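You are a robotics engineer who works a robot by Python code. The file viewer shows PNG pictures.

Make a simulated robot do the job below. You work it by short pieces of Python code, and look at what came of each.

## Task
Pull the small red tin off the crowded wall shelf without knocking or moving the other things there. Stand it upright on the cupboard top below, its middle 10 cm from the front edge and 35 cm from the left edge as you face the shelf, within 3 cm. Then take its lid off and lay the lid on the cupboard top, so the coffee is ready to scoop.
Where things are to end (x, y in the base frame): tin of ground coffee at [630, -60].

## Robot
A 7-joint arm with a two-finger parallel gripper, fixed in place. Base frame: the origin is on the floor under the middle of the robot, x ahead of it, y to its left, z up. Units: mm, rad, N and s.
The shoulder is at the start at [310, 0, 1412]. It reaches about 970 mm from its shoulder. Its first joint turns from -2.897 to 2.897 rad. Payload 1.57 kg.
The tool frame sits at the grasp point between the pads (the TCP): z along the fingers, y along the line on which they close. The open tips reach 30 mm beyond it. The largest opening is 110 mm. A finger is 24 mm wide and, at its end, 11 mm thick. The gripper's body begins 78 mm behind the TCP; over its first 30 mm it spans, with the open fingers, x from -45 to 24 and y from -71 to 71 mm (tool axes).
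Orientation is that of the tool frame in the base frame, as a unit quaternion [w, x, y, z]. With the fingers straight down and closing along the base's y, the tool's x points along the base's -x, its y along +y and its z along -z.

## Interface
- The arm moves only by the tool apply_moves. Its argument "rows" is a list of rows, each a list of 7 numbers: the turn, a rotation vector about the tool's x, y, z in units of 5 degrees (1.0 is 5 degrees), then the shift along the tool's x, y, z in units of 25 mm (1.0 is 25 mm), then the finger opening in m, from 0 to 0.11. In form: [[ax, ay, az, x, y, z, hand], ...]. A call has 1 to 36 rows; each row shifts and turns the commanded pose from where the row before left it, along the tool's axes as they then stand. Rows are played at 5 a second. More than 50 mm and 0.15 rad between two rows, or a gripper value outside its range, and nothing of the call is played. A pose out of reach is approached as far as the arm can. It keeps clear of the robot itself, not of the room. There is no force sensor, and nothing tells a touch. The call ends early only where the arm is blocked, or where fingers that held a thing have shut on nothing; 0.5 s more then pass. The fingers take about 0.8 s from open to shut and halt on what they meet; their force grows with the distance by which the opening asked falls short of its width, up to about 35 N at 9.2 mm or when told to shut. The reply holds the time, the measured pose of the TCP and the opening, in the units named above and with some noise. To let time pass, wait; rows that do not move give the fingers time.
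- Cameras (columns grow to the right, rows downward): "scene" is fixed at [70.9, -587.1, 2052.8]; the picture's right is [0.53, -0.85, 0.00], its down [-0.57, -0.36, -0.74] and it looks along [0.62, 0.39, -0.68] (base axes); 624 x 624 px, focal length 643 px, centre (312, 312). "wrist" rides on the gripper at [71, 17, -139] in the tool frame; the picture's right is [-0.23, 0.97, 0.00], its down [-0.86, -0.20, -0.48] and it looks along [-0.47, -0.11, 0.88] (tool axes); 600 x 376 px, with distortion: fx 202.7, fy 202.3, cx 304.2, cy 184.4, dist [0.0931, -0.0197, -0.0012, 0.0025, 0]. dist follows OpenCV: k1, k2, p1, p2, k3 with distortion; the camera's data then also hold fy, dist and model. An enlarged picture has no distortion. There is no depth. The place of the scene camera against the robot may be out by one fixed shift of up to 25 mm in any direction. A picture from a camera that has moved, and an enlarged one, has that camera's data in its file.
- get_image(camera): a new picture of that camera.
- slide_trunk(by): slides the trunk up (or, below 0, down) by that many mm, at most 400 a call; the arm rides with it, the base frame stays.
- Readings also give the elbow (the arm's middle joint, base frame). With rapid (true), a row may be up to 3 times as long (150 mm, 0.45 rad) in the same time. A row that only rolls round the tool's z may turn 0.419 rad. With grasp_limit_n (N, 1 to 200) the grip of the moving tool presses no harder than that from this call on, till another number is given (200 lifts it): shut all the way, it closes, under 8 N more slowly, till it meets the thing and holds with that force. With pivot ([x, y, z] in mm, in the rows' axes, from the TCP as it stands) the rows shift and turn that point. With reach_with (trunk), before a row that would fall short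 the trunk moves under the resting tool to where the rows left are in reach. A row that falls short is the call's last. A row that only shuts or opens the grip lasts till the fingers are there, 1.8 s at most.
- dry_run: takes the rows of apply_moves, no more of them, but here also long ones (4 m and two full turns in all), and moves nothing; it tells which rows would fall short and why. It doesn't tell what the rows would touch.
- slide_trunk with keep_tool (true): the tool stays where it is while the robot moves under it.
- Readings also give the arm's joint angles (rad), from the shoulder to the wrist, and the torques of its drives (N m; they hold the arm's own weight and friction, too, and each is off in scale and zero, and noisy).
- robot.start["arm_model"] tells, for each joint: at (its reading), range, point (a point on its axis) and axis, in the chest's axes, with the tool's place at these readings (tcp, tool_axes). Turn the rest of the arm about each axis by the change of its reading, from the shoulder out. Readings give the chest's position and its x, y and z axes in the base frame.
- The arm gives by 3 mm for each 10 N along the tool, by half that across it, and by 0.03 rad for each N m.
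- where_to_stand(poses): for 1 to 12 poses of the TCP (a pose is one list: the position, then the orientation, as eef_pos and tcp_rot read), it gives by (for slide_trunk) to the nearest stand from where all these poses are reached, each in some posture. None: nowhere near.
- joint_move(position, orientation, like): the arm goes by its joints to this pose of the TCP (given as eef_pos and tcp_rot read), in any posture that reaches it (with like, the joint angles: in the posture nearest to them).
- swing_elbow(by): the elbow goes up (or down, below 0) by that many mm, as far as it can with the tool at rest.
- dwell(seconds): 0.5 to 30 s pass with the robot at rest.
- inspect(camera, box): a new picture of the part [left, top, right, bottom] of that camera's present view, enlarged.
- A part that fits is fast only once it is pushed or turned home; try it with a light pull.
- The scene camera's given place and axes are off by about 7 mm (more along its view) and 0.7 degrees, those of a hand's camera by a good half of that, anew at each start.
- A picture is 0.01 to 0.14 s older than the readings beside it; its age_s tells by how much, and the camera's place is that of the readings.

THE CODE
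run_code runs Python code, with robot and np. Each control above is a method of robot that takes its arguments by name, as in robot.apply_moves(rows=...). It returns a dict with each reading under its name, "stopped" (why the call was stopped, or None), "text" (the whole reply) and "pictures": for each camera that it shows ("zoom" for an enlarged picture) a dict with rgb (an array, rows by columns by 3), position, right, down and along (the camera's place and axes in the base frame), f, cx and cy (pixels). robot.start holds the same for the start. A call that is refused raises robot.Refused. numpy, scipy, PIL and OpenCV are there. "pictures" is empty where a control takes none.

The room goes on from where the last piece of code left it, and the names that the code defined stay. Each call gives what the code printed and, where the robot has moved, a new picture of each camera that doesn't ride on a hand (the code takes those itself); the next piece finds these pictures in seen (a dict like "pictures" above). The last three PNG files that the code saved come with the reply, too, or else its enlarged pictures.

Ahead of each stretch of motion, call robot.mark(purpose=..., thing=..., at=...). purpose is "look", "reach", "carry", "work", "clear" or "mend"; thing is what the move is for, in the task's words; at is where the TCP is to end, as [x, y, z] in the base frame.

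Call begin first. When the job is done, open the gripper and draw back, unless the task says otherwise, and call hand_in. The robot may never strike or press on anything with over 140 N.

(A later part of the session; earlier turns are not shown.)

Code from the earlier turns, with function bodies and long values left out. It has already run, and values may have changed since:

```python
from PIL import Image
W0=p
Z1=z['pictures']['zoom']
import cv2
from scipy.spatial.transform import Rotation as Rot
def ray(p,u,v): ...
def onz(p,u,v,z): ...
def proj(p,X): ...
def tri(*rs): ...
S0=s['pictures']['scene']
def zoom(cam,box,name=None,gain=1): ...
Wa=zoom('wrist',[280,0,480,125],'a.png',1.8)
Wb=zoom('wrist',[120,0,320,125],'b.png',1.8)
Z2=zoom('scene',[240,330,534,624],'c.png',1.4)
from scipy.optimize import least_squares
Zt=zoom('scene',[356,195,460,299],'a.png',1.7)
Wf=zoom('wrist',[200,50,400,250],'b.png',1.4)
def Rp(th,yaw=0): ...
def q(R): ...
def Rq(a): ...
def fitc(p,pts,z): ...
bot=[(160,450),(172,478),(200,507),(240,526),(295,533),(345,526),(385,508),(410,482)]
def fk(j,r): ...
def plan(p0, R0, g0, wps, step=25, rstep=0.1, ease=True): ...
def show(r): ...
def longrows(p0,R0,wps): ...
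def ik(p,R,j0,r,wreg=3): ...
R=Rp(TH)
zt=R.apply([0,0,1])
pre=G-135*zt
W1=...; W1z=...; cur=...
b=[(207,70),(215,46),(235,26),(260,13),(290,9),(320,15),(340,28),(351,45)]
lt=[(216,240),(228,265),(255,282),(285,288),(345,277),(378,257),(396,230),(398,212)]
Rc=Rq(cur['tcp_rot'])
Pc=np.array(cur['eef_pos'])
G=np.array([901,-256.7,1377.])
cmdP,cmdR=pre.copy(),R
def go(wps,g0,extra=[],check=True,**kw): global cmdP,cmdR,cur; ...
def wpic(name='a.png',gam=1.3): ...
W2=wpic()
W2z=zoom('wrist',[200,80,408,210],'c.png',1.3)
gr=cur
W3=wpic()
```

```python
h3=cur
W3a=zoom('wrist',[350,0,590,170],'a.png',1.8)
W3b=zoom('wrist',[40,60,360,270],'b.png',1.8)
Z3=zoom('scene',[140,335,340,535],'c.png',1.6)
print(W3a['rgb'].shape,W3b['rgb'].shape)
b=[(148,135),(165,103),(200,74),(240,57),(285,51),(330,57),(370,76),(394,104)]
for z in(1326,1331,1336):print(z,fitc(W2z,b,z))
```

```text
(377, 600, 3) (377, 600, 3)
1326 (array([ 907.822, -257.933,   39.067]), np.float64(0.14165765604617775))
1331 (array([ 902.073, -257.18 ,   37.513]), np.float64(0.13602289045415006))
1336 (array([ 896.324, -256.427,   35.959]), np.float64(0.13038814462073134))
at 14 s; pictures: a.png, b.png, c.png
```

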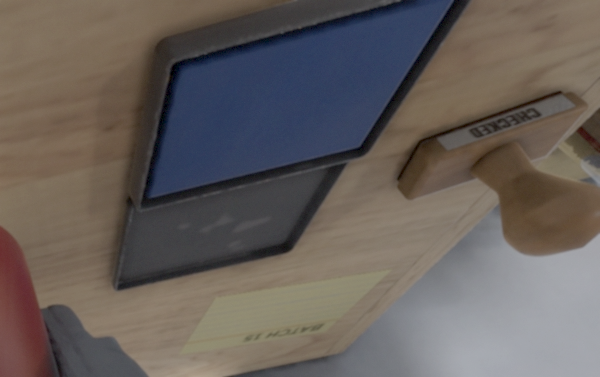

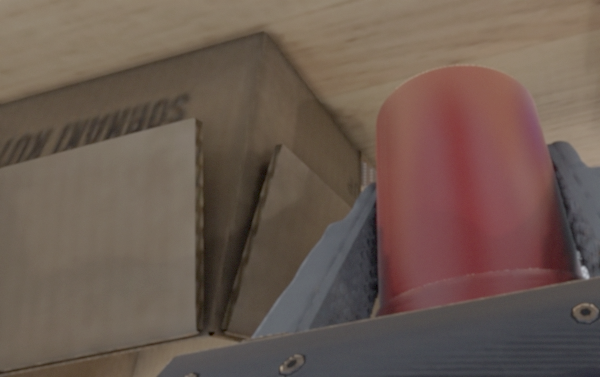

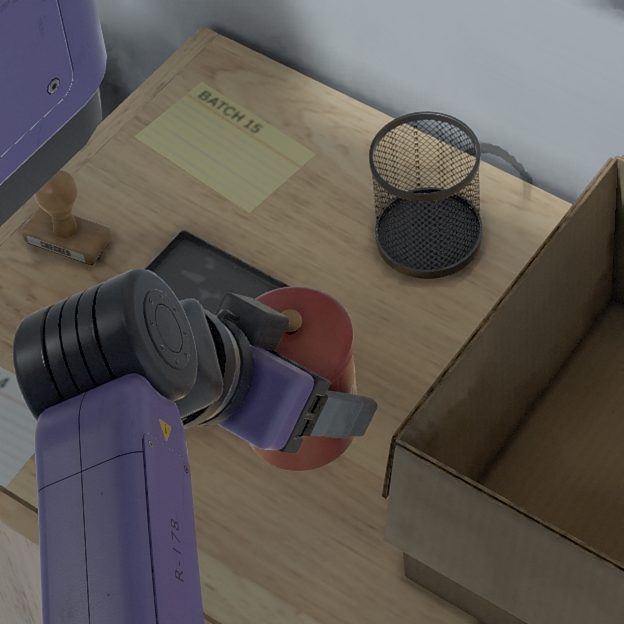

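```python
obs={
'shelfFR':[(S0,531,393,1.2),(W0,14,137.5,1.2)],
'knob':[(Zt,327.5,131,2),(W1z,314,270,2)],
'spout':[(Wf,366,170,2),(W1,526,65,1),(S0,301,207,1)],
'boxFL':[(Z2,58,309,2),(Wb,466,14,3),(W3b,212,335,4)],
'boxFR':[(Z2,417,511,2),(Wb,79,133,3)],
'boxFLb':[(Z3,405,576,2),(W3b,263,31,2)],
'flapF':[(Z3,386,538,3),(W3b,197,119,3)],
'flapL':[(Z3,385,496,2),(W3b,280,145,2)],
'cardFR':[(Z3,250,212,1.5),(W3a,216,297,1.5)],
'cardFL':[(Z3,135,136,1.5),(W3a,391,270,2)],
'cardBR':[(Z3,315,154,1.5),(W3a,181,352,2)],
'blueBR':[(Z1,314,264,2),(W3a,148,198,2),(Wa,220,79,2)],
'blueBL':[(Z1,245,226,2),(W3a,360,147,2),(Wa,320,53,2)],
'blueFR':[(Z1,279,305,2),(W3a,176,65,2)],
'topBL':[(Z3,205,27,2),(W3a,343,352,3)],
}
names=list(obs)
def adj(p,a):
    q_=dict(p);B=np.stack([p['right'],p['down'],p['along']],1)
    o=a[0:6] if abs(p['position'][0]-70.9)<1e-3 else a[6:12]
    B2=B@Rot.from_rotvec(o[3:]).as_matrix()
    q_['position']=p['position']+B@o[:3];q_['right'],q_['down'],q_['along']=B2.T;return q_
flat=['boxFLb','cardFR','cardFL','cardBR','topBL']
dK=np.array(h3['eef_pos'])-np.array(gr['eef_pos'])
def res(a):
    r=[a[0:3]/[7,7,12],a[3:6]/0.009,a[6:9]/3,a[9:12]/0.006]
    X=a[13:].reshape(-1,3)
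    for n,x in zip(names,X):
        for p,u,v,sg in obs[n]: r.append((proj(adj(p,a),x)[0]-[u,v])/sg)
        if n in flat:r.append([(x[2]-a[12])/0.5])
    r.append((proj(adj(Z3,a),X[1]+dK)[0]-[290.5,321])/1.5)
    return np.concatenate(r)
a0=np.r_[np.zeros(12),835,np.concatenate([tri(*[ray(p,u,v) for p,u,v,_ in obs[n]])[0] for n in names])]
o=least_squares(res,a0,x_scale='jac');A=o.x
sd=np.sqrt(np.diag(np.linalg.inv(o.jac.T@o.jac)))
print(A[:13],sd[12],o.cost,len(o.fun)-len(A))
for n,x,x0 in zip(names,A[13:].reshape(-1,3),a0[13:].reshape(-1,3)):print(n,x.round(1),x0.round(1))
b1=[(207,70),(215,46),(235,26),(260,13),(290,9),(320,15),(340,28),(351,45)]
for z in(1328,1331,1334,1337):print(z,fitc(adj(W2z,A),b,z)[0],fitc(adj(W1z,A),b1,z)[0],fitc(adj(Zt,A),bot,z)[0])
print('front-left',onz(adj(Z1,A),45,294,A[12]),onz(adj(Z1,A),57,285,A[12]))
```

```text
[ -6.71    4.132  16.517  -0.004   0.007   0.001  -0.754  -0.119   4.273
  -0.001   0.001   0.005 824.531] 2.2377952619613977 7.166341872642213 29
shelfFR [ 751.2 -532.7 1328.9] [ 752.5 -533.4 1335.4]
knob [ 902.4 -257.7 1443.3] [ 906.8 -255.8 1446.9]
spout [ 815.1 -100.7 1455.8] [ 812.3 -100.9 1464.1]
boxFL [ 614.7 -149.   983.9] [ 613.  -148.1  988.4]
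boxFR [ 614.  -495.9  980.6] [ 613.7 -495.8  988.2]
boxFLb [ 613.4 -149.   824.6] [ 609.7 -146.3  832. ]
flapF [ 593.  -151.8  904. ] [ 590.7 -149.2  908.8]
flapL [ 617.6 -134.   903.1] [ 615.4 -131.4  907.7]
cardFR [803.6 126.3 824.5] [812.5 138.2 817.6]
cardFL [817.7 251.5 824.5] [829.3 270.6 814.6]
cardBR [877.4 119.2 824.5] [887.5 130.7 817.8]
blueBR [684.8  53.4 835.3] [681.2  54.8 840.9]
blueBL [686.3 153.2 834.5] [682.8 155.1 838.1]
blueFR [627.5  56.5 827.4] [631.   65.7 820.4]
topBL [942.6 282.  824.5] [955.5 300.1 817. ]
1328 [ 906.972 -258.291   37.819] [ 905.654 -257.408   37.207] [ 906.814 -255.732   36.611]
1331 [ 903.515 -257.844   36.885] [ 903.031 -257.189   36.745] [ 903.304 -257.086   36.457]
1334 [ 900.058 -257.397   35.952] [ 900.407 -256.97    36.283] [ 899.793 -258.44    36.302]
1337 [ 896.601 -256.95    35.019] [ 897.783 -256.751   35.821] [ 896.283 -259.794   36.147]
front-left [507.025 281.792 824.531] [522.04  279.312 824.531]
at 14 s; pictures: none, as the robot has not moved
```

```python
robot.mark(purpose='carry',thing='small red tin',at=[628,-57,872])
rows,poses=plan(cmdP,cmdR,0,[([628.5,-57.5,900],R,0),([628.3,-57.5,876],R,0)],step=18)
r2,p2=plan(poses[-1][0],R,0,[([628.3,-57.5,869.5],R,0)],step=3.3,ease=False)
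t=robot.dry_run(rows=rows+r2)['text'];print(t)
if t.startswith('every'):
    cur=robot.apply_moves(rows=rows+r2);cmdP,cmdR=p2[-1];show(cur)
    W4=wpic()
    W4z=zoom('wrist',[200,80,408,210],'b.png',1.6)
    Z4=zoom('scene',[190,420,294,524],'c.png',1.6)
```

```text
every row is in reach
stopped None
time 15.5
eef_pos [626.4, -57.9, 872.6]
tcp_rot [0.301, 0.0, 0.954, 0.0]
finger_gap 72.4
joint angles [1.972, 0.876, -2.545, 2.231, -0.002, -1.019, 0.857]
joint torques [1.66, 9.15, 4.57, 9.32, 0.18, 0.61, 0.08]
elbow [224.0, -261.4, 1143.8]
chest position [310.2, -0.2, 1410.4]
at 15 s; pictures: scene, a.png, b.png, c.png
```

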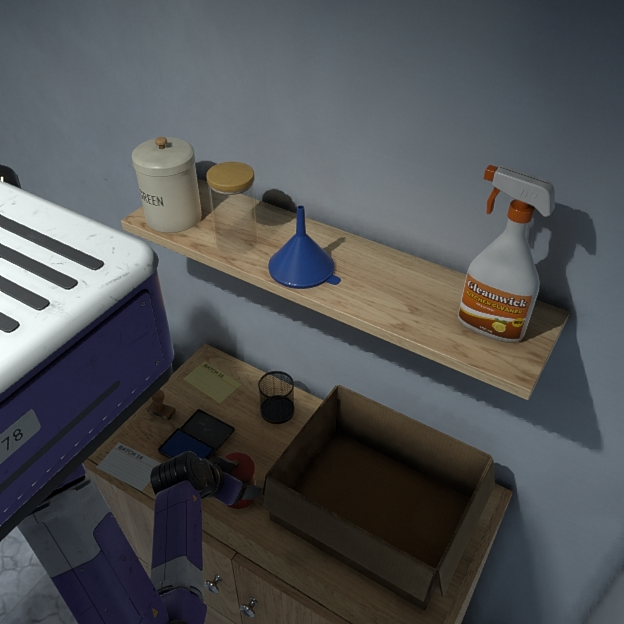

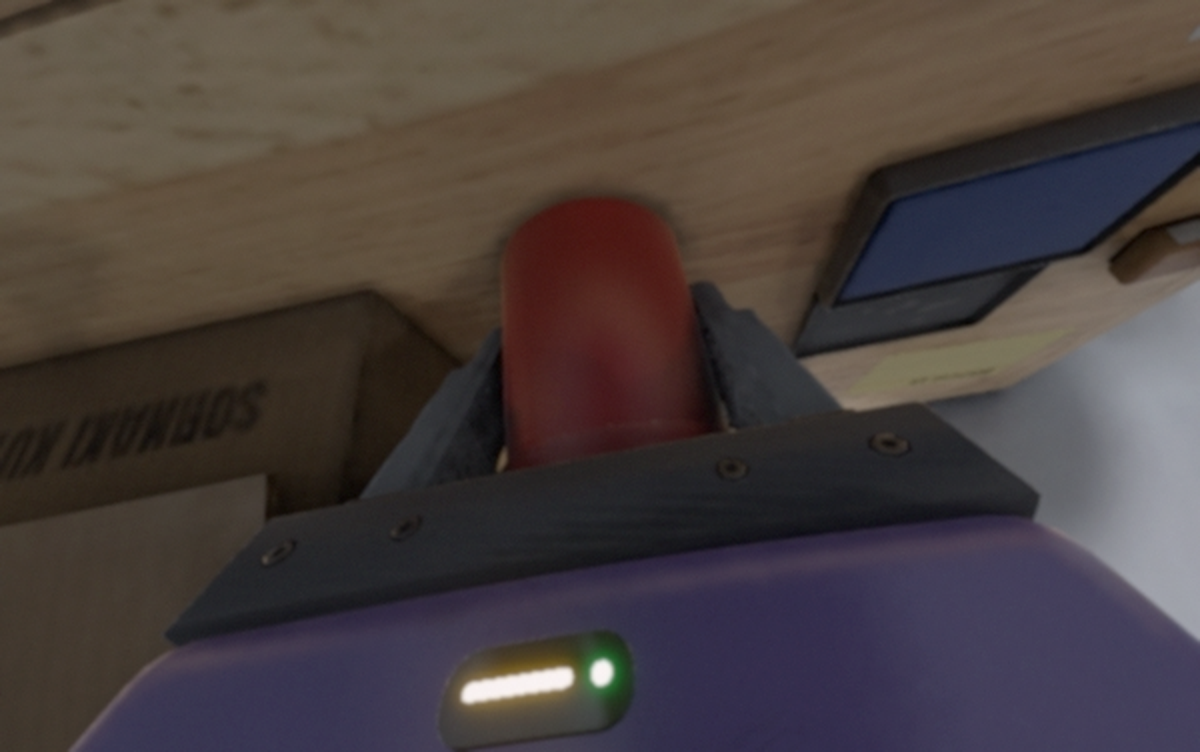

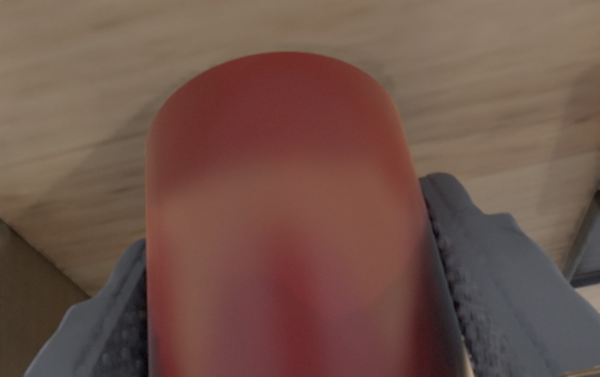

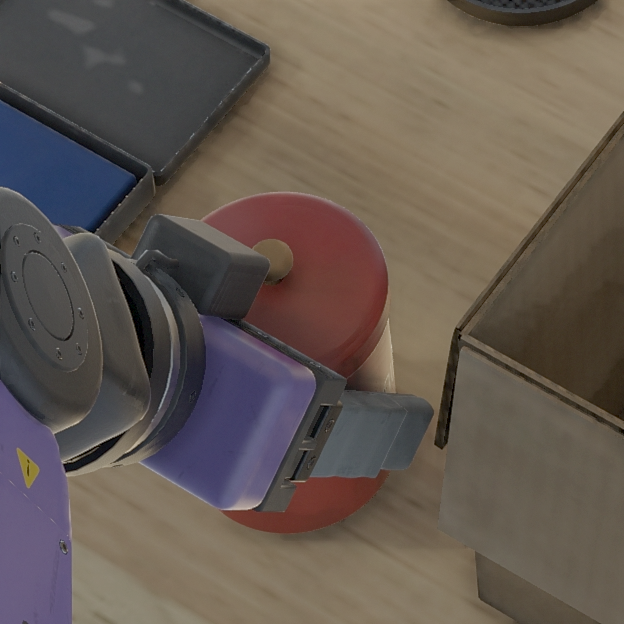

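```python
h4=cur
W4b=zoom('wrist',[130,110,242,180],'a.png',1.9)
def ortho(p,z,x0,x1,y0,y1,res_=1):
    xs=np.arange(x1,x0,-res_);ys=np.arange(y1,y0,-res_)
    X,Y=np.meshgrid(xs,ys,indexing='ij')
    uv=proj(p,np.stack([X.ravel(),Y.ravel(),np.full(X.size,z)],1)).reshape(*X.shape,2).astype(np.float32)
    return cv2.remap(p['rgb'],uv[...,0],uv[...,1],cv2.INTER_LINEAR)
def hp(im):
    g=np.log(im.astype(np.float32).mean(2)+5);return cv2.GaussianBlur(g,(0,0),1)-cv2.GaussianBlur(g,(0,0),6)
def sweep(pa,pb,zs,box):
    return [(z,round(float(np.corrcoef(hp(ortho(adj(pa,A),z,*box)).ravel(),hp(ortho(adj(pb,A),z,*box)).ravel())[0,1]),2)) for z in zs]
print(sweep(W3,W4,range(814,834),(570,605,-260,-105)))
print(sweep(W3,W4,range(814,834),(580,660,-15,40)))
print(sweep(W1,W2,range(1320,1338),(835,865,-320,-190)))
print(sweep(W1,W2,range(1320,1338),(860,930,-210,-140)))
print(tri(ray(adj(W3b,A),263,31),ray(adj(W4,A),185.7,144.5)))
```

```text
[(814, -0.0), (815, -0.02), (816, -0.03), (817, -0.03), (818, -0.02), (819, -0.01), (820, -0.0), (821, 0.02), (822, 0.03), (823, 0.03), (824, 0.05), (825, 0.07), (826, 0.11), (827, 0.14), (828, 0.16), (829, 0.21), (830, 0.28), (831, 0.4), (832, 0.49), (833, 0.51)]
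[(814, 0.03), (815, 0.03), (816, 0.04), (817, 0.04), (818, 0.05), (819, 0.05), (820, 0.06), (821, 0.06), (822, 0.06), (823, 0.05), (824, 0.05), (825, 0.05), (826, 0.04), (827, 0.04), (828, 0.05), (829, 0.05), (830, 0.06), (831, 0.06), (832, 0.07), (833, 0.08)]
[(1320, 0.29), (1321, 0.28), (1322, 0.28), (1323, 0.28), (1324, 0.27), (1325, 0.27), (1326, 0.26), (1327, 0.25), (1328, 0.24), (1329, 0.23), (1330, 0.22), (1331, 0.22), (1332, 0.24), (1333, 0.27), (1334, 0.34), (1335, 0.4), (1336, 0.44), (1337, 0.45)]
[(1320, 0.7), (1321, 0.76), (1322, 0.81), (1323, 0.85), (1324, 0.89), (1325, 0.91), (1326, 0.93), (1327, 0.94), (1328, 0.95), (1329, 0.95), (1330, 0.95), (1331, 0.92), (1332, 0.87), (1333, 0.77), (1334, 0.67), (1335, 0.58), (1336, 0.49), (1337, 0.41)]
(array([ 616.398, -152.114,  819.779]), [0.0, 0.0])
at 15 s; pictures: a.png
```

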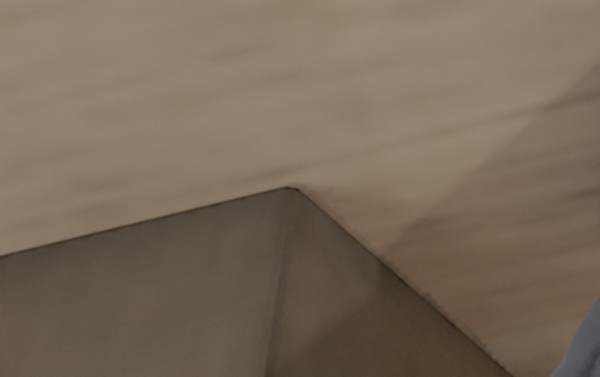

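```python
g=robot.get_image(camera='wrist');W5=g['pictures']['wrist']
for n,p in dict(W1=W1,W1z=W1z,W2=W2,W2z=W2z,W3=W3,W3a=W3a,W3b=W3b,W4=W4,W4z=W4z,W4b=W4b,W5=W5).items():print(n,p['position'],p['along'],p['age_s'])
print(tri(ray(adj(W3b,A),263,31),ray(adj(W4b,A),294,187)))
print(sweep(W3,W5,range(810,845,2),(570,605,-260,-105)))
ims=[ortho(adj(p,A),824,520,720,-260,140,0.5) for p in(W3,W4,W5)]
Image.fromarray((255*(np.vstack(ims)/255.)**(1/1.6)).astype(np.uint8)).save('a.png')
W5a=zoom('wrist',[380,30,600,210],'b.png',1.8)
```

```text
W1 [ 690.9 -238.6 1571.6] [ 0.884 -0.109 -0.455] 0.042
W1z [ 690.9 -238.6 1571.6] [ 0.884 -0.109 -0.455] 0.042
W2 [ 763.3 -239.  1451.7] [ 0.885 -0.108 -0.452] 0.05
W2z [ 763.3 -239.  1451.7] [ 0.885 -0.108 -0.452] 0.05
W3 [ 497.1  -38.  1021.8] [ 0.886 -0.108 -0.452] 0.03
W3a [ 497.1  -38.  1021.8] [ 0.886 -0.108 -0.452] 0.03
W3b [ 497.1  -38.  1021.8] [ 0.886 -0.108 -0.452] 0.03
W4 [489.3 -40.7 945.6] [ 0.885 -0.108 -0.454] 0.029
W4z [489.3 -40.7 945.6] [ 0.885 -0.108 -0.454] 0.029
W4b [489.3 -40.7 945.6] [ 0.885 -0.108 -0.454] 0.029
W5 [489.3 -40.7 945.6] [ 0.885 -0.108 -0.454] 0.029
(array([ 616.616, -152.001,  819.626]), [0.3, 0.3])
[(810, 0.03), (812, 0.03), (814, -0.01), (816, -0.03), (818, -0.02), (820, -0.01), (822, 0.02), (824, 0.05), (826, 0.1), (828, 0.16), (830, 0.27), (832, 0.47), (834, 0.46), (836, 0.26), (838, 0.02), (840, -0.11), (842, -0.16), (844, -0.18)]
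at 15 s; pictures: a.png, b.png
```

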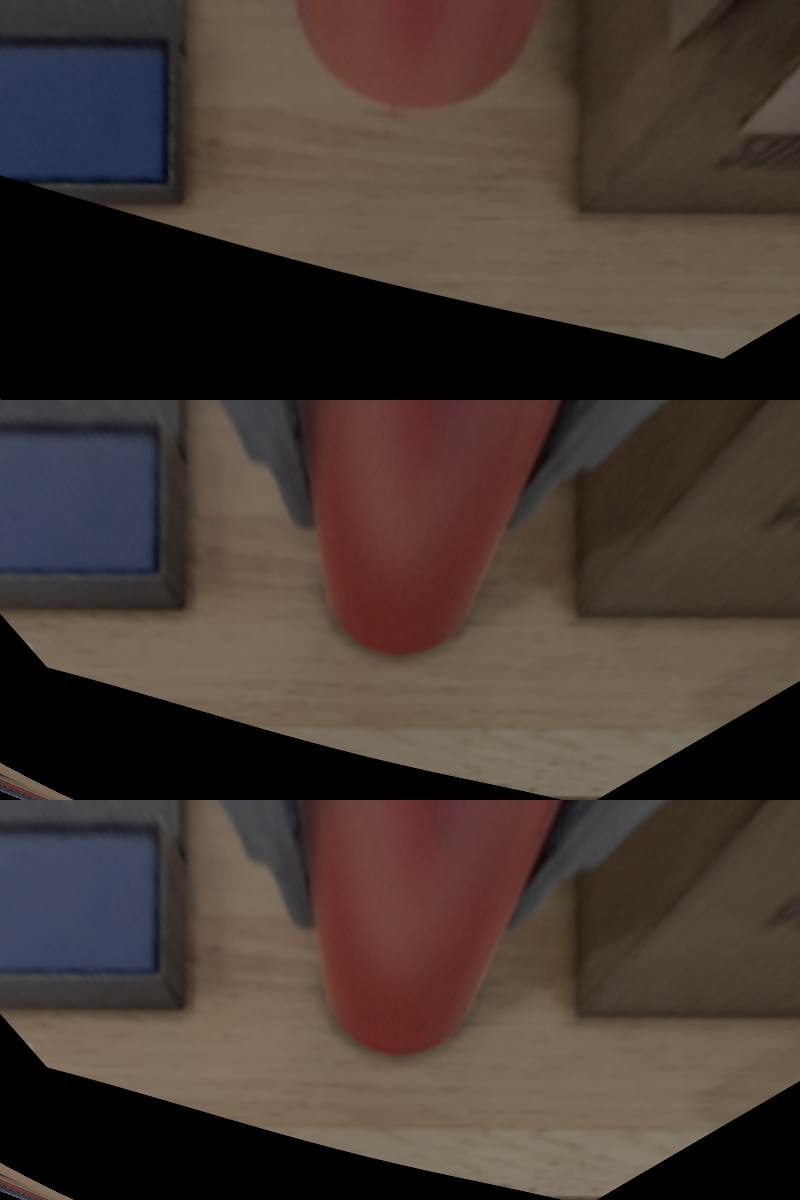

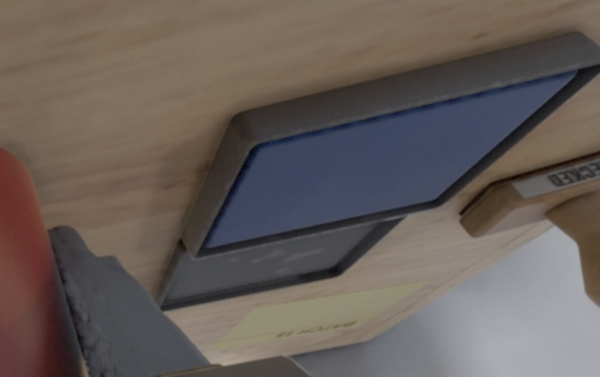

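```python
go([(cmdP+[0,0,-3],R,0)],0,step=3.1,ease=False)
W6z=zoom('wrist',[200,80,408,210],'b.png',1.6)
W6b=zoom('wrist',[130,110,242,180],'a.png',1.9);print(W6b['position'],W6b['along'])
print(proj(adj(W4b,A),[616.6,-152,819.6]),proj(adj(W4b,A),[616.6,-152,822.6]))
```

```text
stopped None
time 15.9
eef_pos [627.0, -57.0, 869.6]
tcp_rot [0.301, 0.0, 0.954, 0.0]
finger_gap 72.4
joint angles [1.972, 0.874, -2.545, 2.224, -0.002, -1.014, 0.857]
joint torques [1.11, 8.9, 4.46, 8.94, 0.14, 0.83, 0.1]
elbow [222.2, -258.8, 1143.0]
chest position [310.3, -0.2, 1410.4]
cmd [628.3 -57.5 866.5] 1
[489.1 -39.9 943.2] [ 0.886 -0.106 -0.452]
[[292.195 186.584]] [[289.895 201.559]]
at 16 s; pictures: scene, b.png, a.png
```

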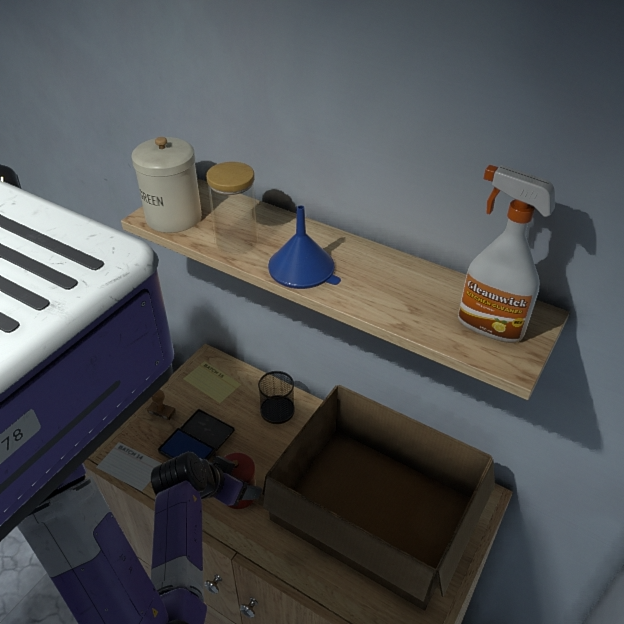

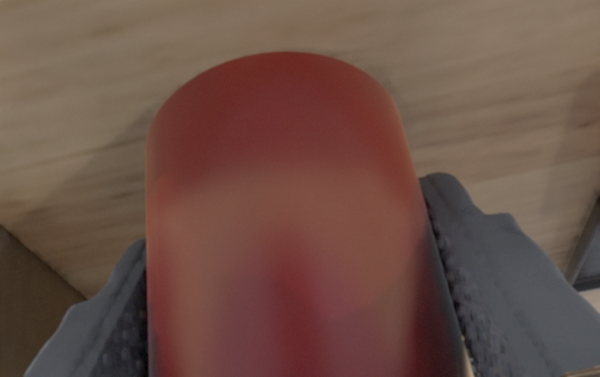

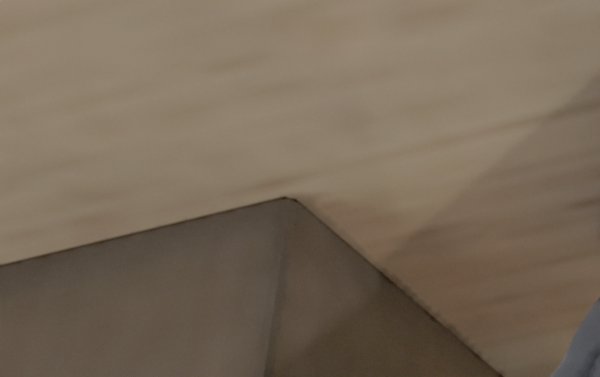

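```python
robot.mark(purpose='clear',thing='small red tin',at=[627,-57,870])
R0d=Rp(0)
wp=[([624,-57.5,912],Rp(32),96),([626,-58,965],Rp(14),96),([631.5,-59.5,980],R0d,50)]
rows,_=plan(cmdP,cmdR,96,wp,step=22)
t=robot.dry_run(rows=rows)['text'];print(t)
if t.startswith('every'):
    cur=robot.apply_moves(rows=[[0,0,0,0,0,0,0.096]]);show(cur)
    W7z=zoom('wrist',[200,80,408,210],'c.png',1.6)
    robot.mark(purpose='reach',thing='lid of the tin',at=[630,-59,955])
    go(wp,96,step=22)
    W8=wpic()
    W8z=zoom('wrist',[200,70,408,200],'b.png',1.6)
```

```text
every row is in reach
stopped None
time 16.5
eef_pos [626.9, -57.7, 868.6]
tcp_rot [0.301, 0.0, 0.954, 0.0]
finger_gap 96.4
joint angles [1.974, 0.874, -2.546, 2.222, -0.003, -1.011, 0.857]
joint torques [1.16, 10.05, 4.87, 9.11, 0.43, 0.66, 0.06]
elbow [221.6, -260.2, 1143.6]
chest position [310.2, -0.2, 1410.4]
stopped None
time 19.1
eef_pos [629.6, -58.4, 983.1]
tcp_rot [-0.002, 0.002, 1.0, -0.001]
finger_gap 59.2
joint angles [1.422, 0.951, -1.855, 2.269, 0.923, -1.773, 0.874]
joint torques [1.58, 13.17, 6.15, 6.15, 0.76, 0.11, 0.02]
elbow [393.3, -294.7, 1182.8]
chest position [310.4, -0.6, 1411.6]
cmd [631.5 -59.5 980. ] 10
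at 19 s; pictures: scene, c.png, a.png, b.png
```

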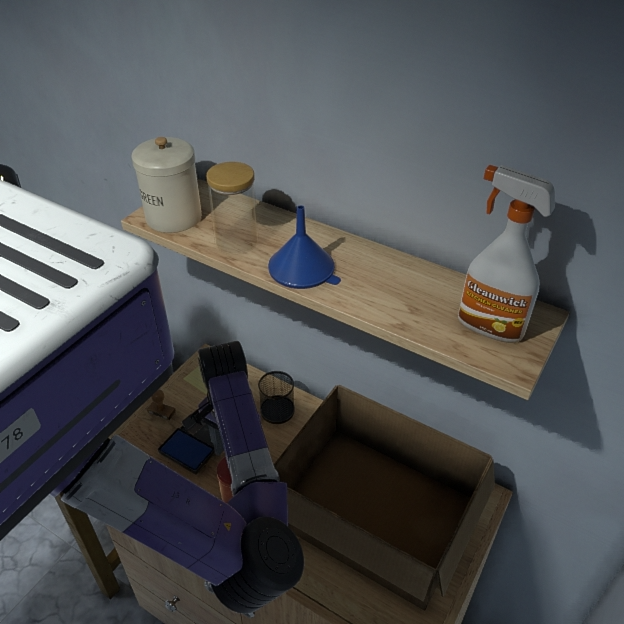

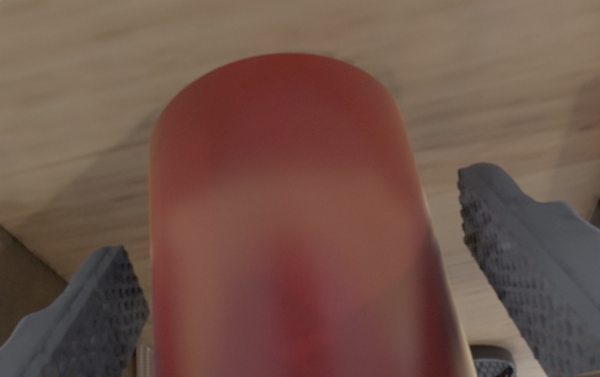

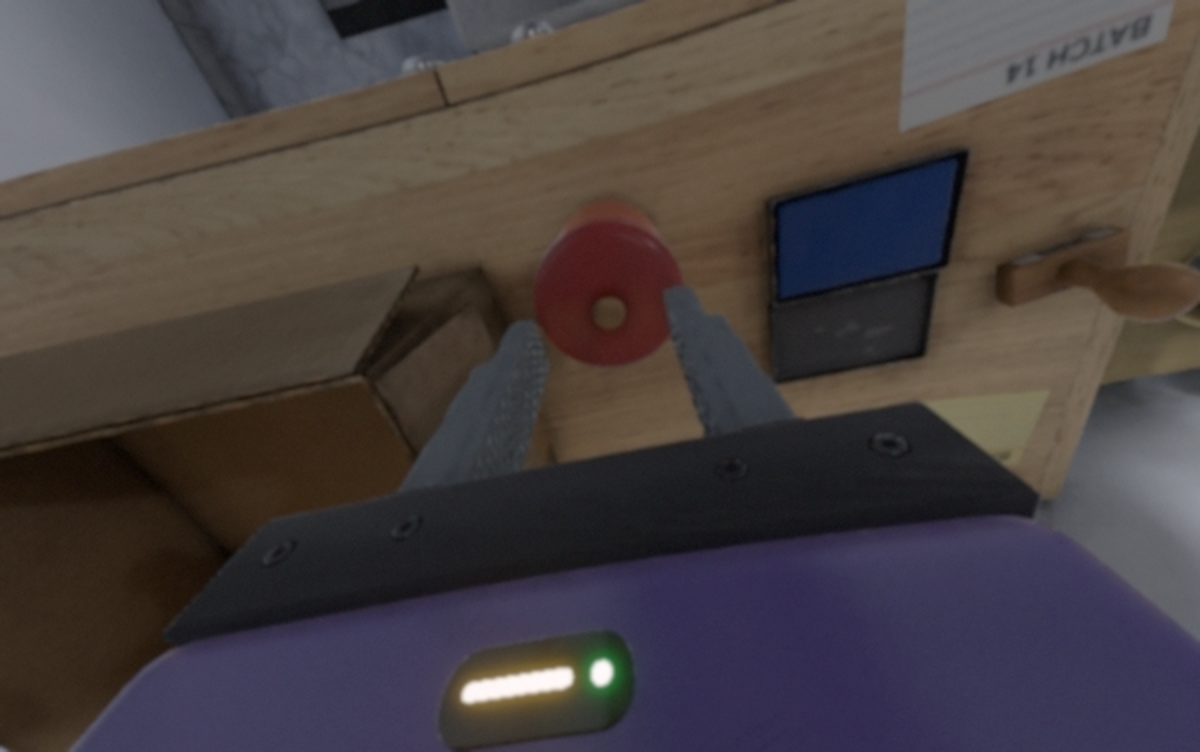

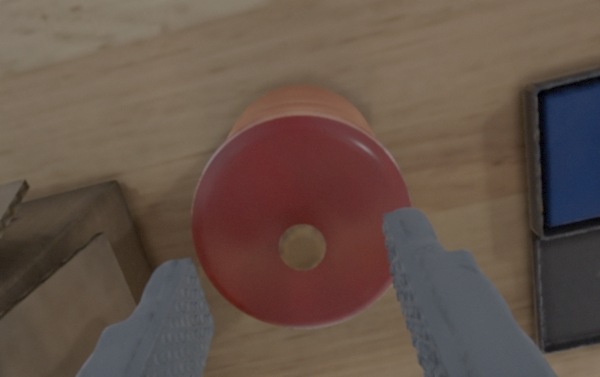

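```python
print('knob',onz(adj(W8z,A),302.5,247,934),tri(ray(adj(W8z,A),302.5,247),ray(adj(Z4,A),272,259)))
print('base',fitc(adj(W8z,A),[(240,115),(262,95),(290,85),(320,87),(345,98),(362,116)],821))
Za=adj(Zt,A);C=np.array([903.3,-257.1])
def hgt(u,v,r=0):
    o,d=ray(Za,u,v);h=d[:2]/np.linalg.norm(d[:2]);t=((C-o[:2])@h+r)/np.linalg.norm(d[:2]);return o[2]+d[2]*t-1331
print('knob c',hgt(327.5,131),'stem base front',hgt(324,167,-4),'lid low front',hgt(318,297,-38.2),'lid top back',hgt(322,98,38),'knob top back',hgt(328,110,7),'knob front',hgt(326,153,-7))
print('cup',onz(adj(Z3,A),428,235,825),onz(adj(Z3,A),428,277,821))
print('front edge',onz(adj(W8,A),224,53,821),onz(adj(W8,A),218,34,821))
im=ortho(adj(S0,A),821,500,950,-250,300)
cv2.circle(im,(300+59,950-630),38,(255,0,0),1);cv2.circle(im,(300+35,950-735),39,(0,255,0),1)
Image.fromarray((255*(im/255.)**(1/1.6)).astype(np.uint8)).save('a.png')
```

```text
knob [628.243 -58.754 934.   ] (array([628.53 , -58.832, 936.131]), [1.0, 1.0])
base (array([628.344, -59.37 ,  37.192]), np.float64(0.2114874804766842))
knob c 111.78730031142732 stem base front 102.79409360710201 lid low front 84.46447511629458 lid top back 97.02962700032731 knob top back 113.85104053335135 knob front 109.41723215808838
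cup [857.12   -2.952 825.   ] [826.553 -23.334 821.   ]
front edge [ 521.624 -132.147  821.   ] [ 504.049 -130.994  821.   ]
at 19 s; pictures: a.png
```

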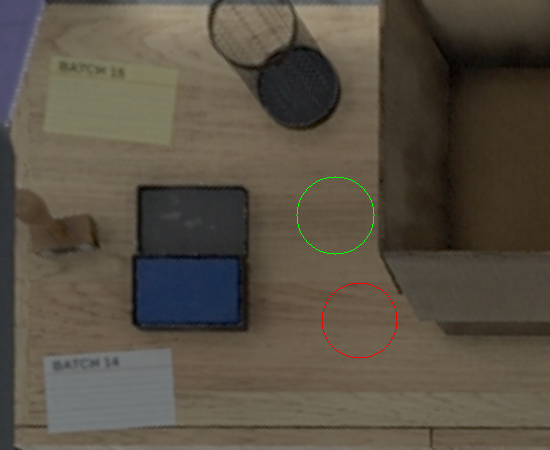

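```python
robot.mark(purpose='reach',thing='lid of the tin',at=[628.5,-59,956.5])
go([([630.2,-59.7,953.5],R0d,32)],50,extra=[0],step=14,grasp_limit_n=20)
k0=cur
W9z=zoom('wrist',[200,70,408,200],'a.png',1.6)
if 10<cur['finger_gap']<19:
    robot.mark(purpose='work',thing='lid of the tin',at=[628.5,-59,965])
    go([(cmdP+[0,0,8],R0d,0)],0,step=2.7,ease=False)
    W10z=zoom('wrist',[200,70,408,200],'b.png',1.6)
    Z5=zoom('scene',[190,420,294,524],'c.png',1.6)
```

```text
stopped None
time 21.6
eef_pos [629.2, -57.3, 957.8]
tcp_rot [0.001, 0.001, 1.0, -0.001]
finger_gap 13.6
joint angles [1.435, 0.962, -1.93, 2.238, 0.881, -1.698, 0.874]
joint torques [1.22, 13.52, 6.38, 5.93, 0.55, -0.08, 0.01]
elbow [388.1, -294.9, 1183.0]
chest position [310.4, -0.4, 1411.1]
cmd [630.2 -59.7 953.5] 5
stopped None
time 22.7
eef_pos [628.9, -58.6, 964.2]
tcp_rot [0.001, 0.001, 1.0, -0.001]
finger_gap 13.6
joint angles [1.433, 0.967, -1.915, 2.248, 0.895, -1.71, 0.878]
joint torques [1.23, 13.27, 7.25, 6.65, 0.69, 0.02, 0.09]
elbow [387.4, -296.4, 1183.1]
chest position [311.0, -0.4, 1410.6]
cmd [630.2 -59.7 961.5] 3
at 23 s; pictures: scene, a.png, b.png, c.png
```

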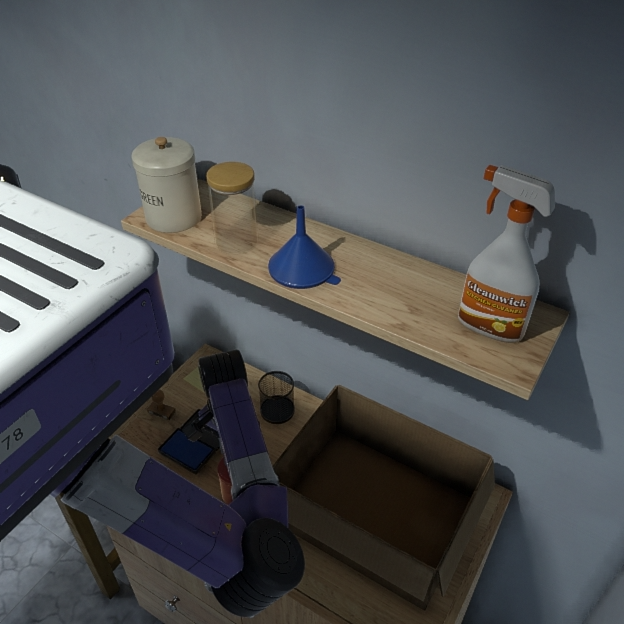

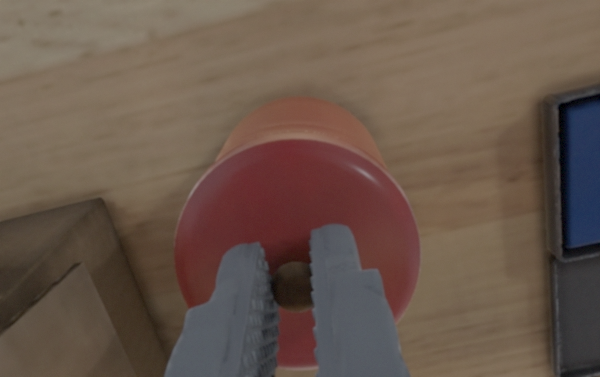

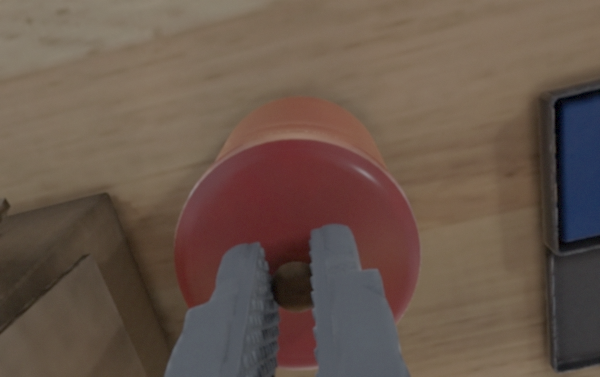

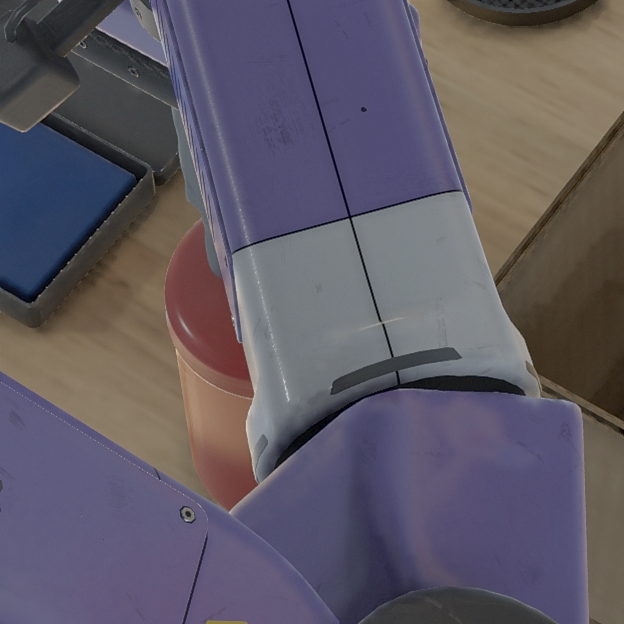

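```python
def circ(p,c,r,z,im,col,sc=1,off=(0,0)):
    a=np.linspace(0,2*np.pi,120);uv=(proj(adj(p,A),np.stack([c[0]+r*np.cos(a),c[1]+r*np.sin(a),np.full(120,z)],1))-off)*sc
    for u,v in uv: cv2.circle(im,(int(round(u)),int(round(v))),1,col,-1)
outs=[]
for p in (Z4,Z5):
    im=cv2.resize((255*(p['rgb'][180:560,140:410]/255.)**(1/1.7)).astype(np.uint8),None,fx=2.4,fy=2.4,interpolation=cv2.INTER_CUBIC)
    for z,r_,col in((821,36.6,(0,255,0)),(829,36.6,(0,0,255)),(821+84.5,38.2,(0,255,0)),(829+84.5,38.2,(0,0,255))):circ(p,(628.6,-59),r_,z,im,col,2.4,(140,180))
    outs.append(im)
Image.fromarray(np.hstack(outs)).save('a.png')
Image.fromarray(np.vstack([cv2.resize((255*(p['rgb'][80:200,180:420]/255.)**(1/1.4)).astype(np.uint8),None,fx=4,fy=4,interpolation=cv2.INTER_CUBIC) for p in (W9z,W10z)])).save('b.png')
for p in (W9z,W10z):print(proj(adj(p,A),[[628.6-36.8,-59,821],[628.6-20,-59-31,821],[628.6-20,-59+31,821]]))
```

```text
[[282.158  97.339]
 [224.214 153.573]
 [360.883 119.573]]
[[282.698  93.15 ]
 [226.024 148.251]
 [359.603 114.972]]
at 23 s; pictures: a.png, b.png
```

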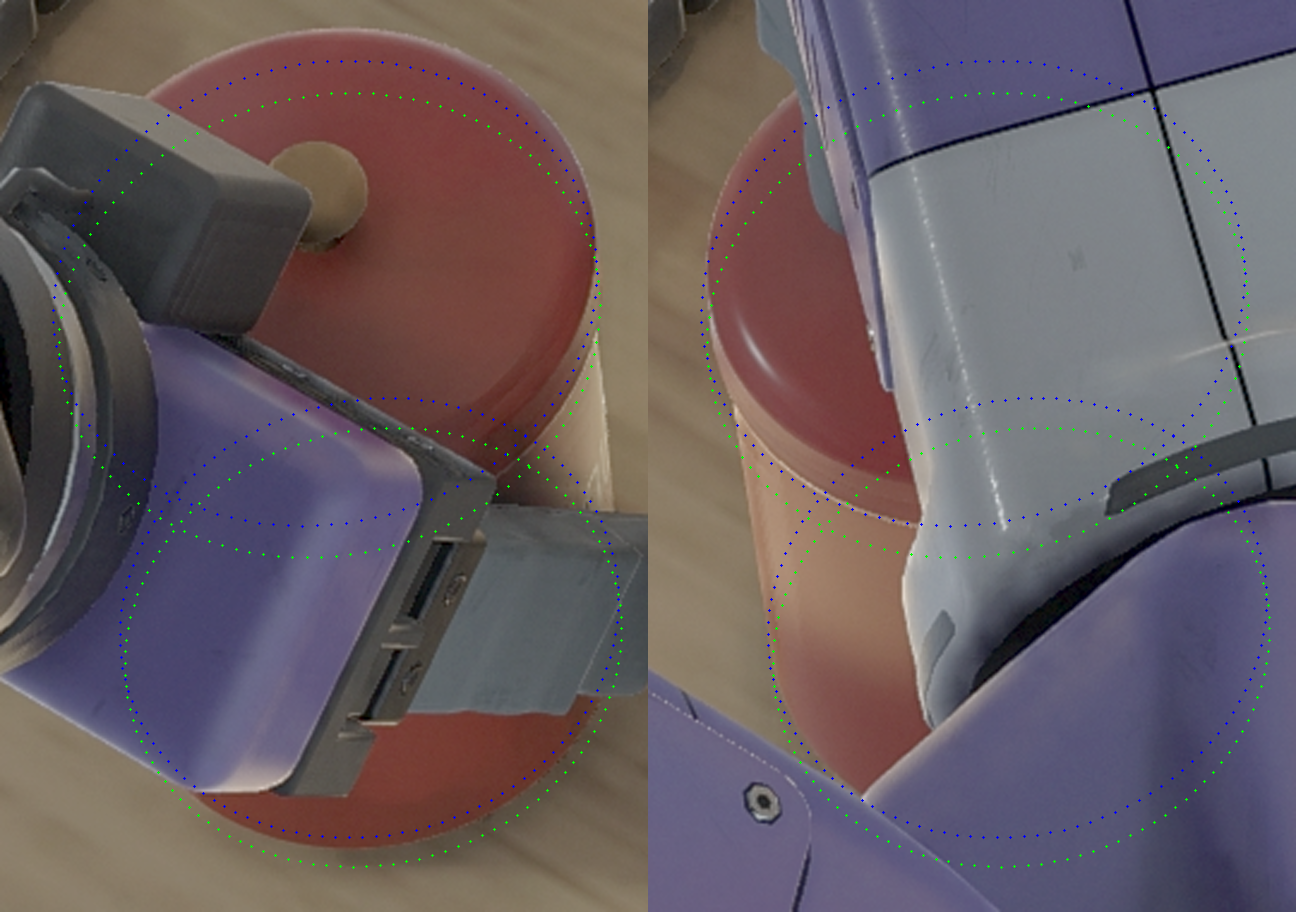

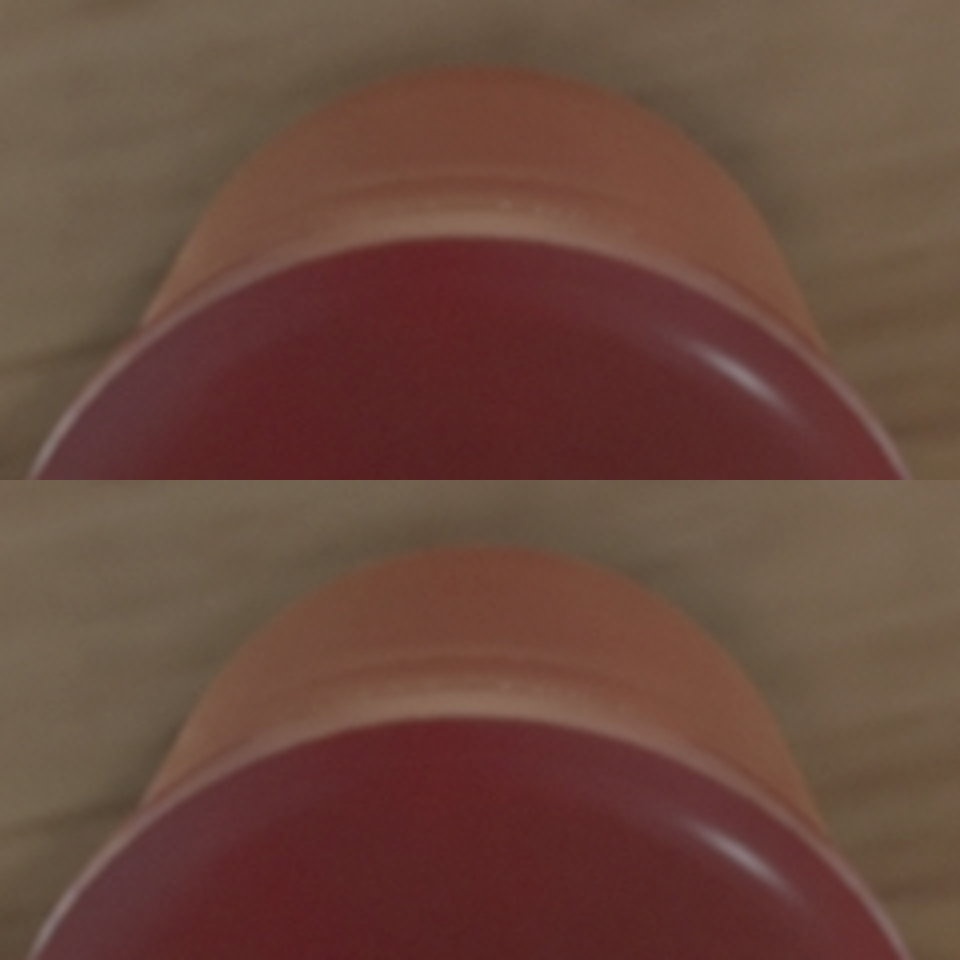

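```python
Wq0=zoom('wrist',[262,92,342,142])
cur=robot.dwell(seconds=1.5);show(cur)
Wq1=zoom('wrist',[262,92,342,142])
W11z=zoom('wrist',[200,70,408,200])
Z6=zoom('scene',[190,420,294,524])
def crop(p,y0,y1,x0,x1,sc,gam=1.6):return cv2.resize((255*(p['rgb'][y0:y1,x0:x1]/255.)**(1/gam)).astype(np.uint8),None,fx=sc,fy=sc,interpolation=cv2.INTER_CUBIC)
Image.fromarray(np.hstack([crop(p,220,540,140,290,3) for p in(Z5,Z6)])).save('a.png')
def dif(a,b):
    a=cv2.GaussianBlur(a['rgb'].astype(np.float32),(0,0),1);b=cv2.GaussianBlur(b['rgb'].astype(np.float32),(0,0),1)
    return np.clip(128+8*(a-b*a.mean()/b.mean()),0,255).astype(np.uint8)
Image.fromarray(np.vstack([dif(W9z,W10z),dif(W10z,W11z)])).resize((900,1131)).save('b.png')
```

```text
stopped None
time 24.2
eef_pos [628.9, -58.6, 964.1]
tcp_rot [0.001, 0.001, 1.0, -0.001]
finger_gap 13.6
joint angles [1.433, 0.965, -1.915, 2.248, 0.895, -1.71, 0.878]
joint torques [0.98, 13.94, 7.3, 6.26, 0.78, 0.07, 0.06]
elbow [387.4, -296.4, 1183.1]
chest position [311.0, -0.4, 1410.6]
at 24 s; pictures: scene, a.png, b.png
```

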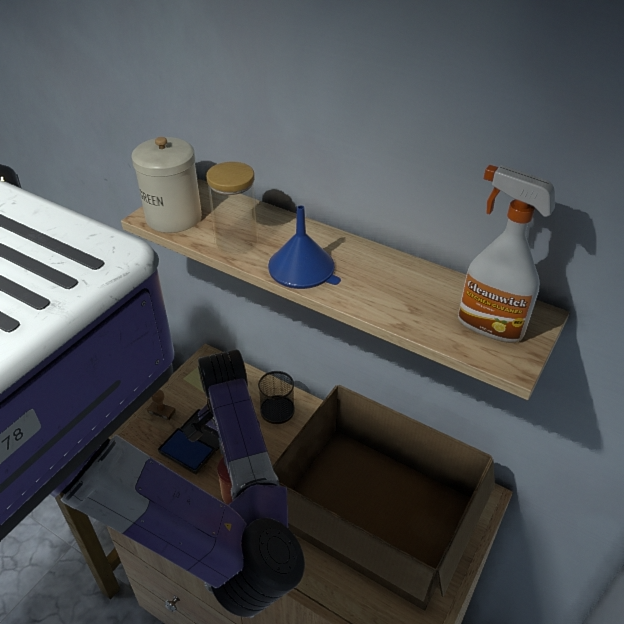

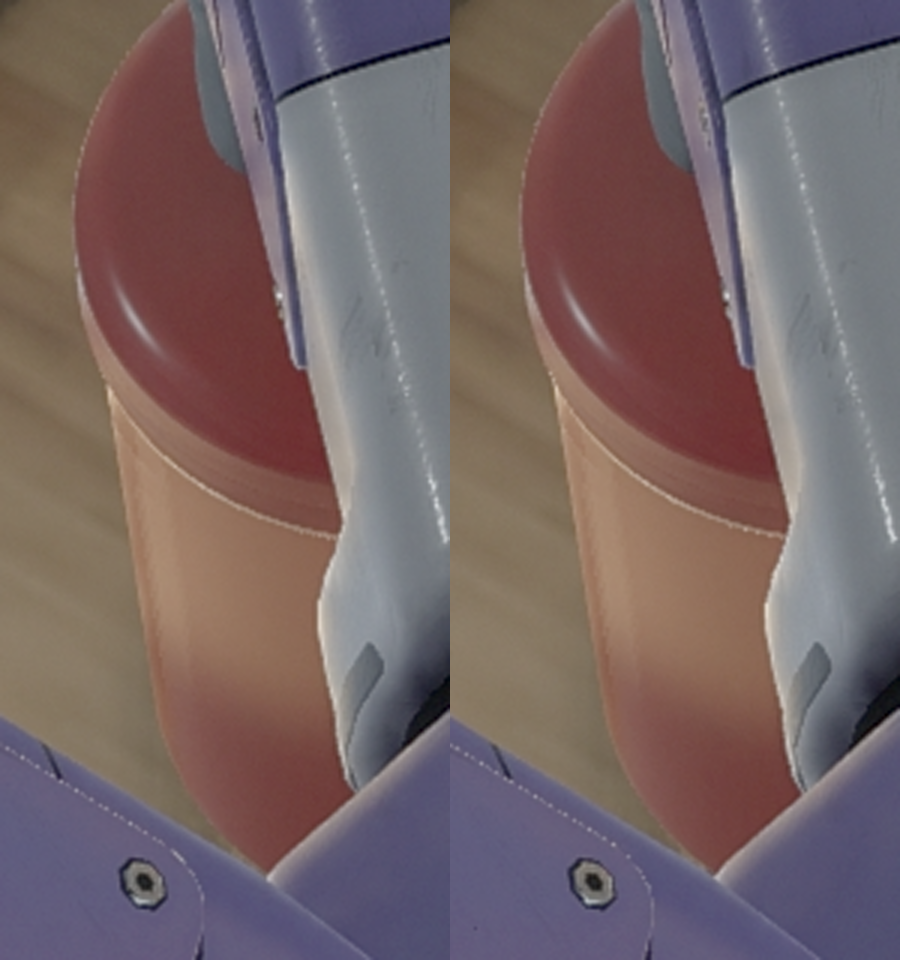

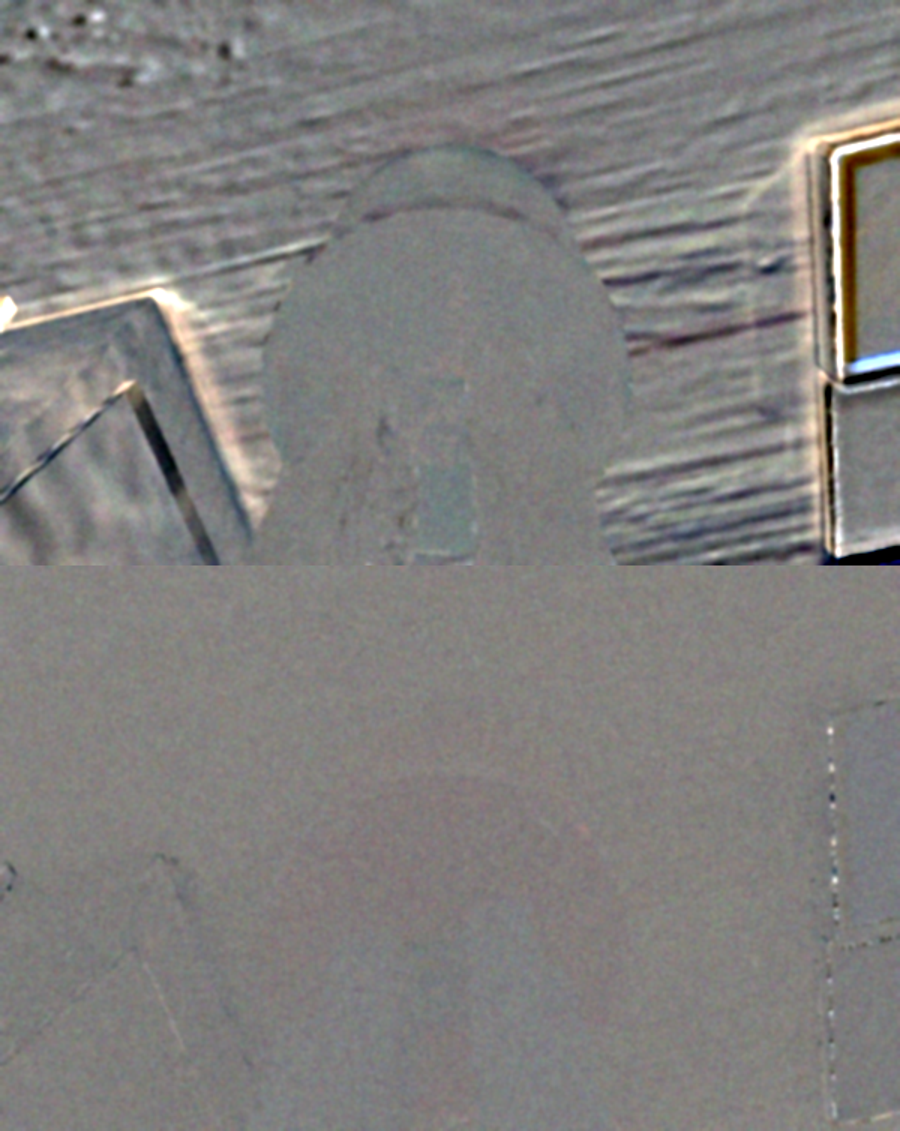

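```python
def edge(p,x0,x1,y0=80,y1=118):
    im=p['rgb'][y0:y1,x0:x1].astype(float);c=((im[...,0]-im[...,1])/(im[...,0]+im[...,1])).mean(1)
    lo_,hi_=c[:6].mean(),c[-6:].mean();m=(lo_+hi_)/2;i=np.argmax(c>m);return round(y0+i-1+(m-c[i-1])/(c[i]-c[i-1]),2)
for p in(W9z,W10z,W11z):print([edge(p,x,x+10) for x in range(270,330,10)])
print(proj(adj(W9z,A),[[591.8,-57,821],[591.8,-57,813],list(adj(W9z,A)['position']-[0,0,300])]))
outs=[]
for p in(Z4,Z6):
    im=p['rgb'].astype(float);c=(im[...,0]-im[...,1])/(im[...,0]+im[...,1]+1)
    c=cv2.resize(np.clip(cv2.GaussianBlur(c,(0,0),.8)*700,0,255).astype(np.uint8)[420:560,170:400],None,fx=4,fy=4,interpolation=cv2.INTER_CUBIC);c=np.dstack([c]*3).copy()
    for z,col in((821,(0,255,0)),(829,(255,0,0))):circ(p,(628.6,-59),36.6,z,c,col,4,(170,420))
    outs.append(c)
Image.fromarray(np.vstack(outs)).save('a.png')
```

```text
[np.float64(99.26), np.float64(97.0), np.float64(95.92), np.float64(95.99), np.float64(97.19), np.float64(99.78)]
[np.float64(99.71), np.float64(97.05), np.float64(96.07), np.float64(96.06), np.float64(97.19), np.float64(99.83)]
[np.float64(99.7), np.float64(97.0), np.float64(96.08), np.float64(96.04), np.float64(97.27), np.float64(99.74)]
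[[286.697  96.173]
 [287.066  93.647]
 [300.49    1.732]]
at 24 s; pictures: a.png
```

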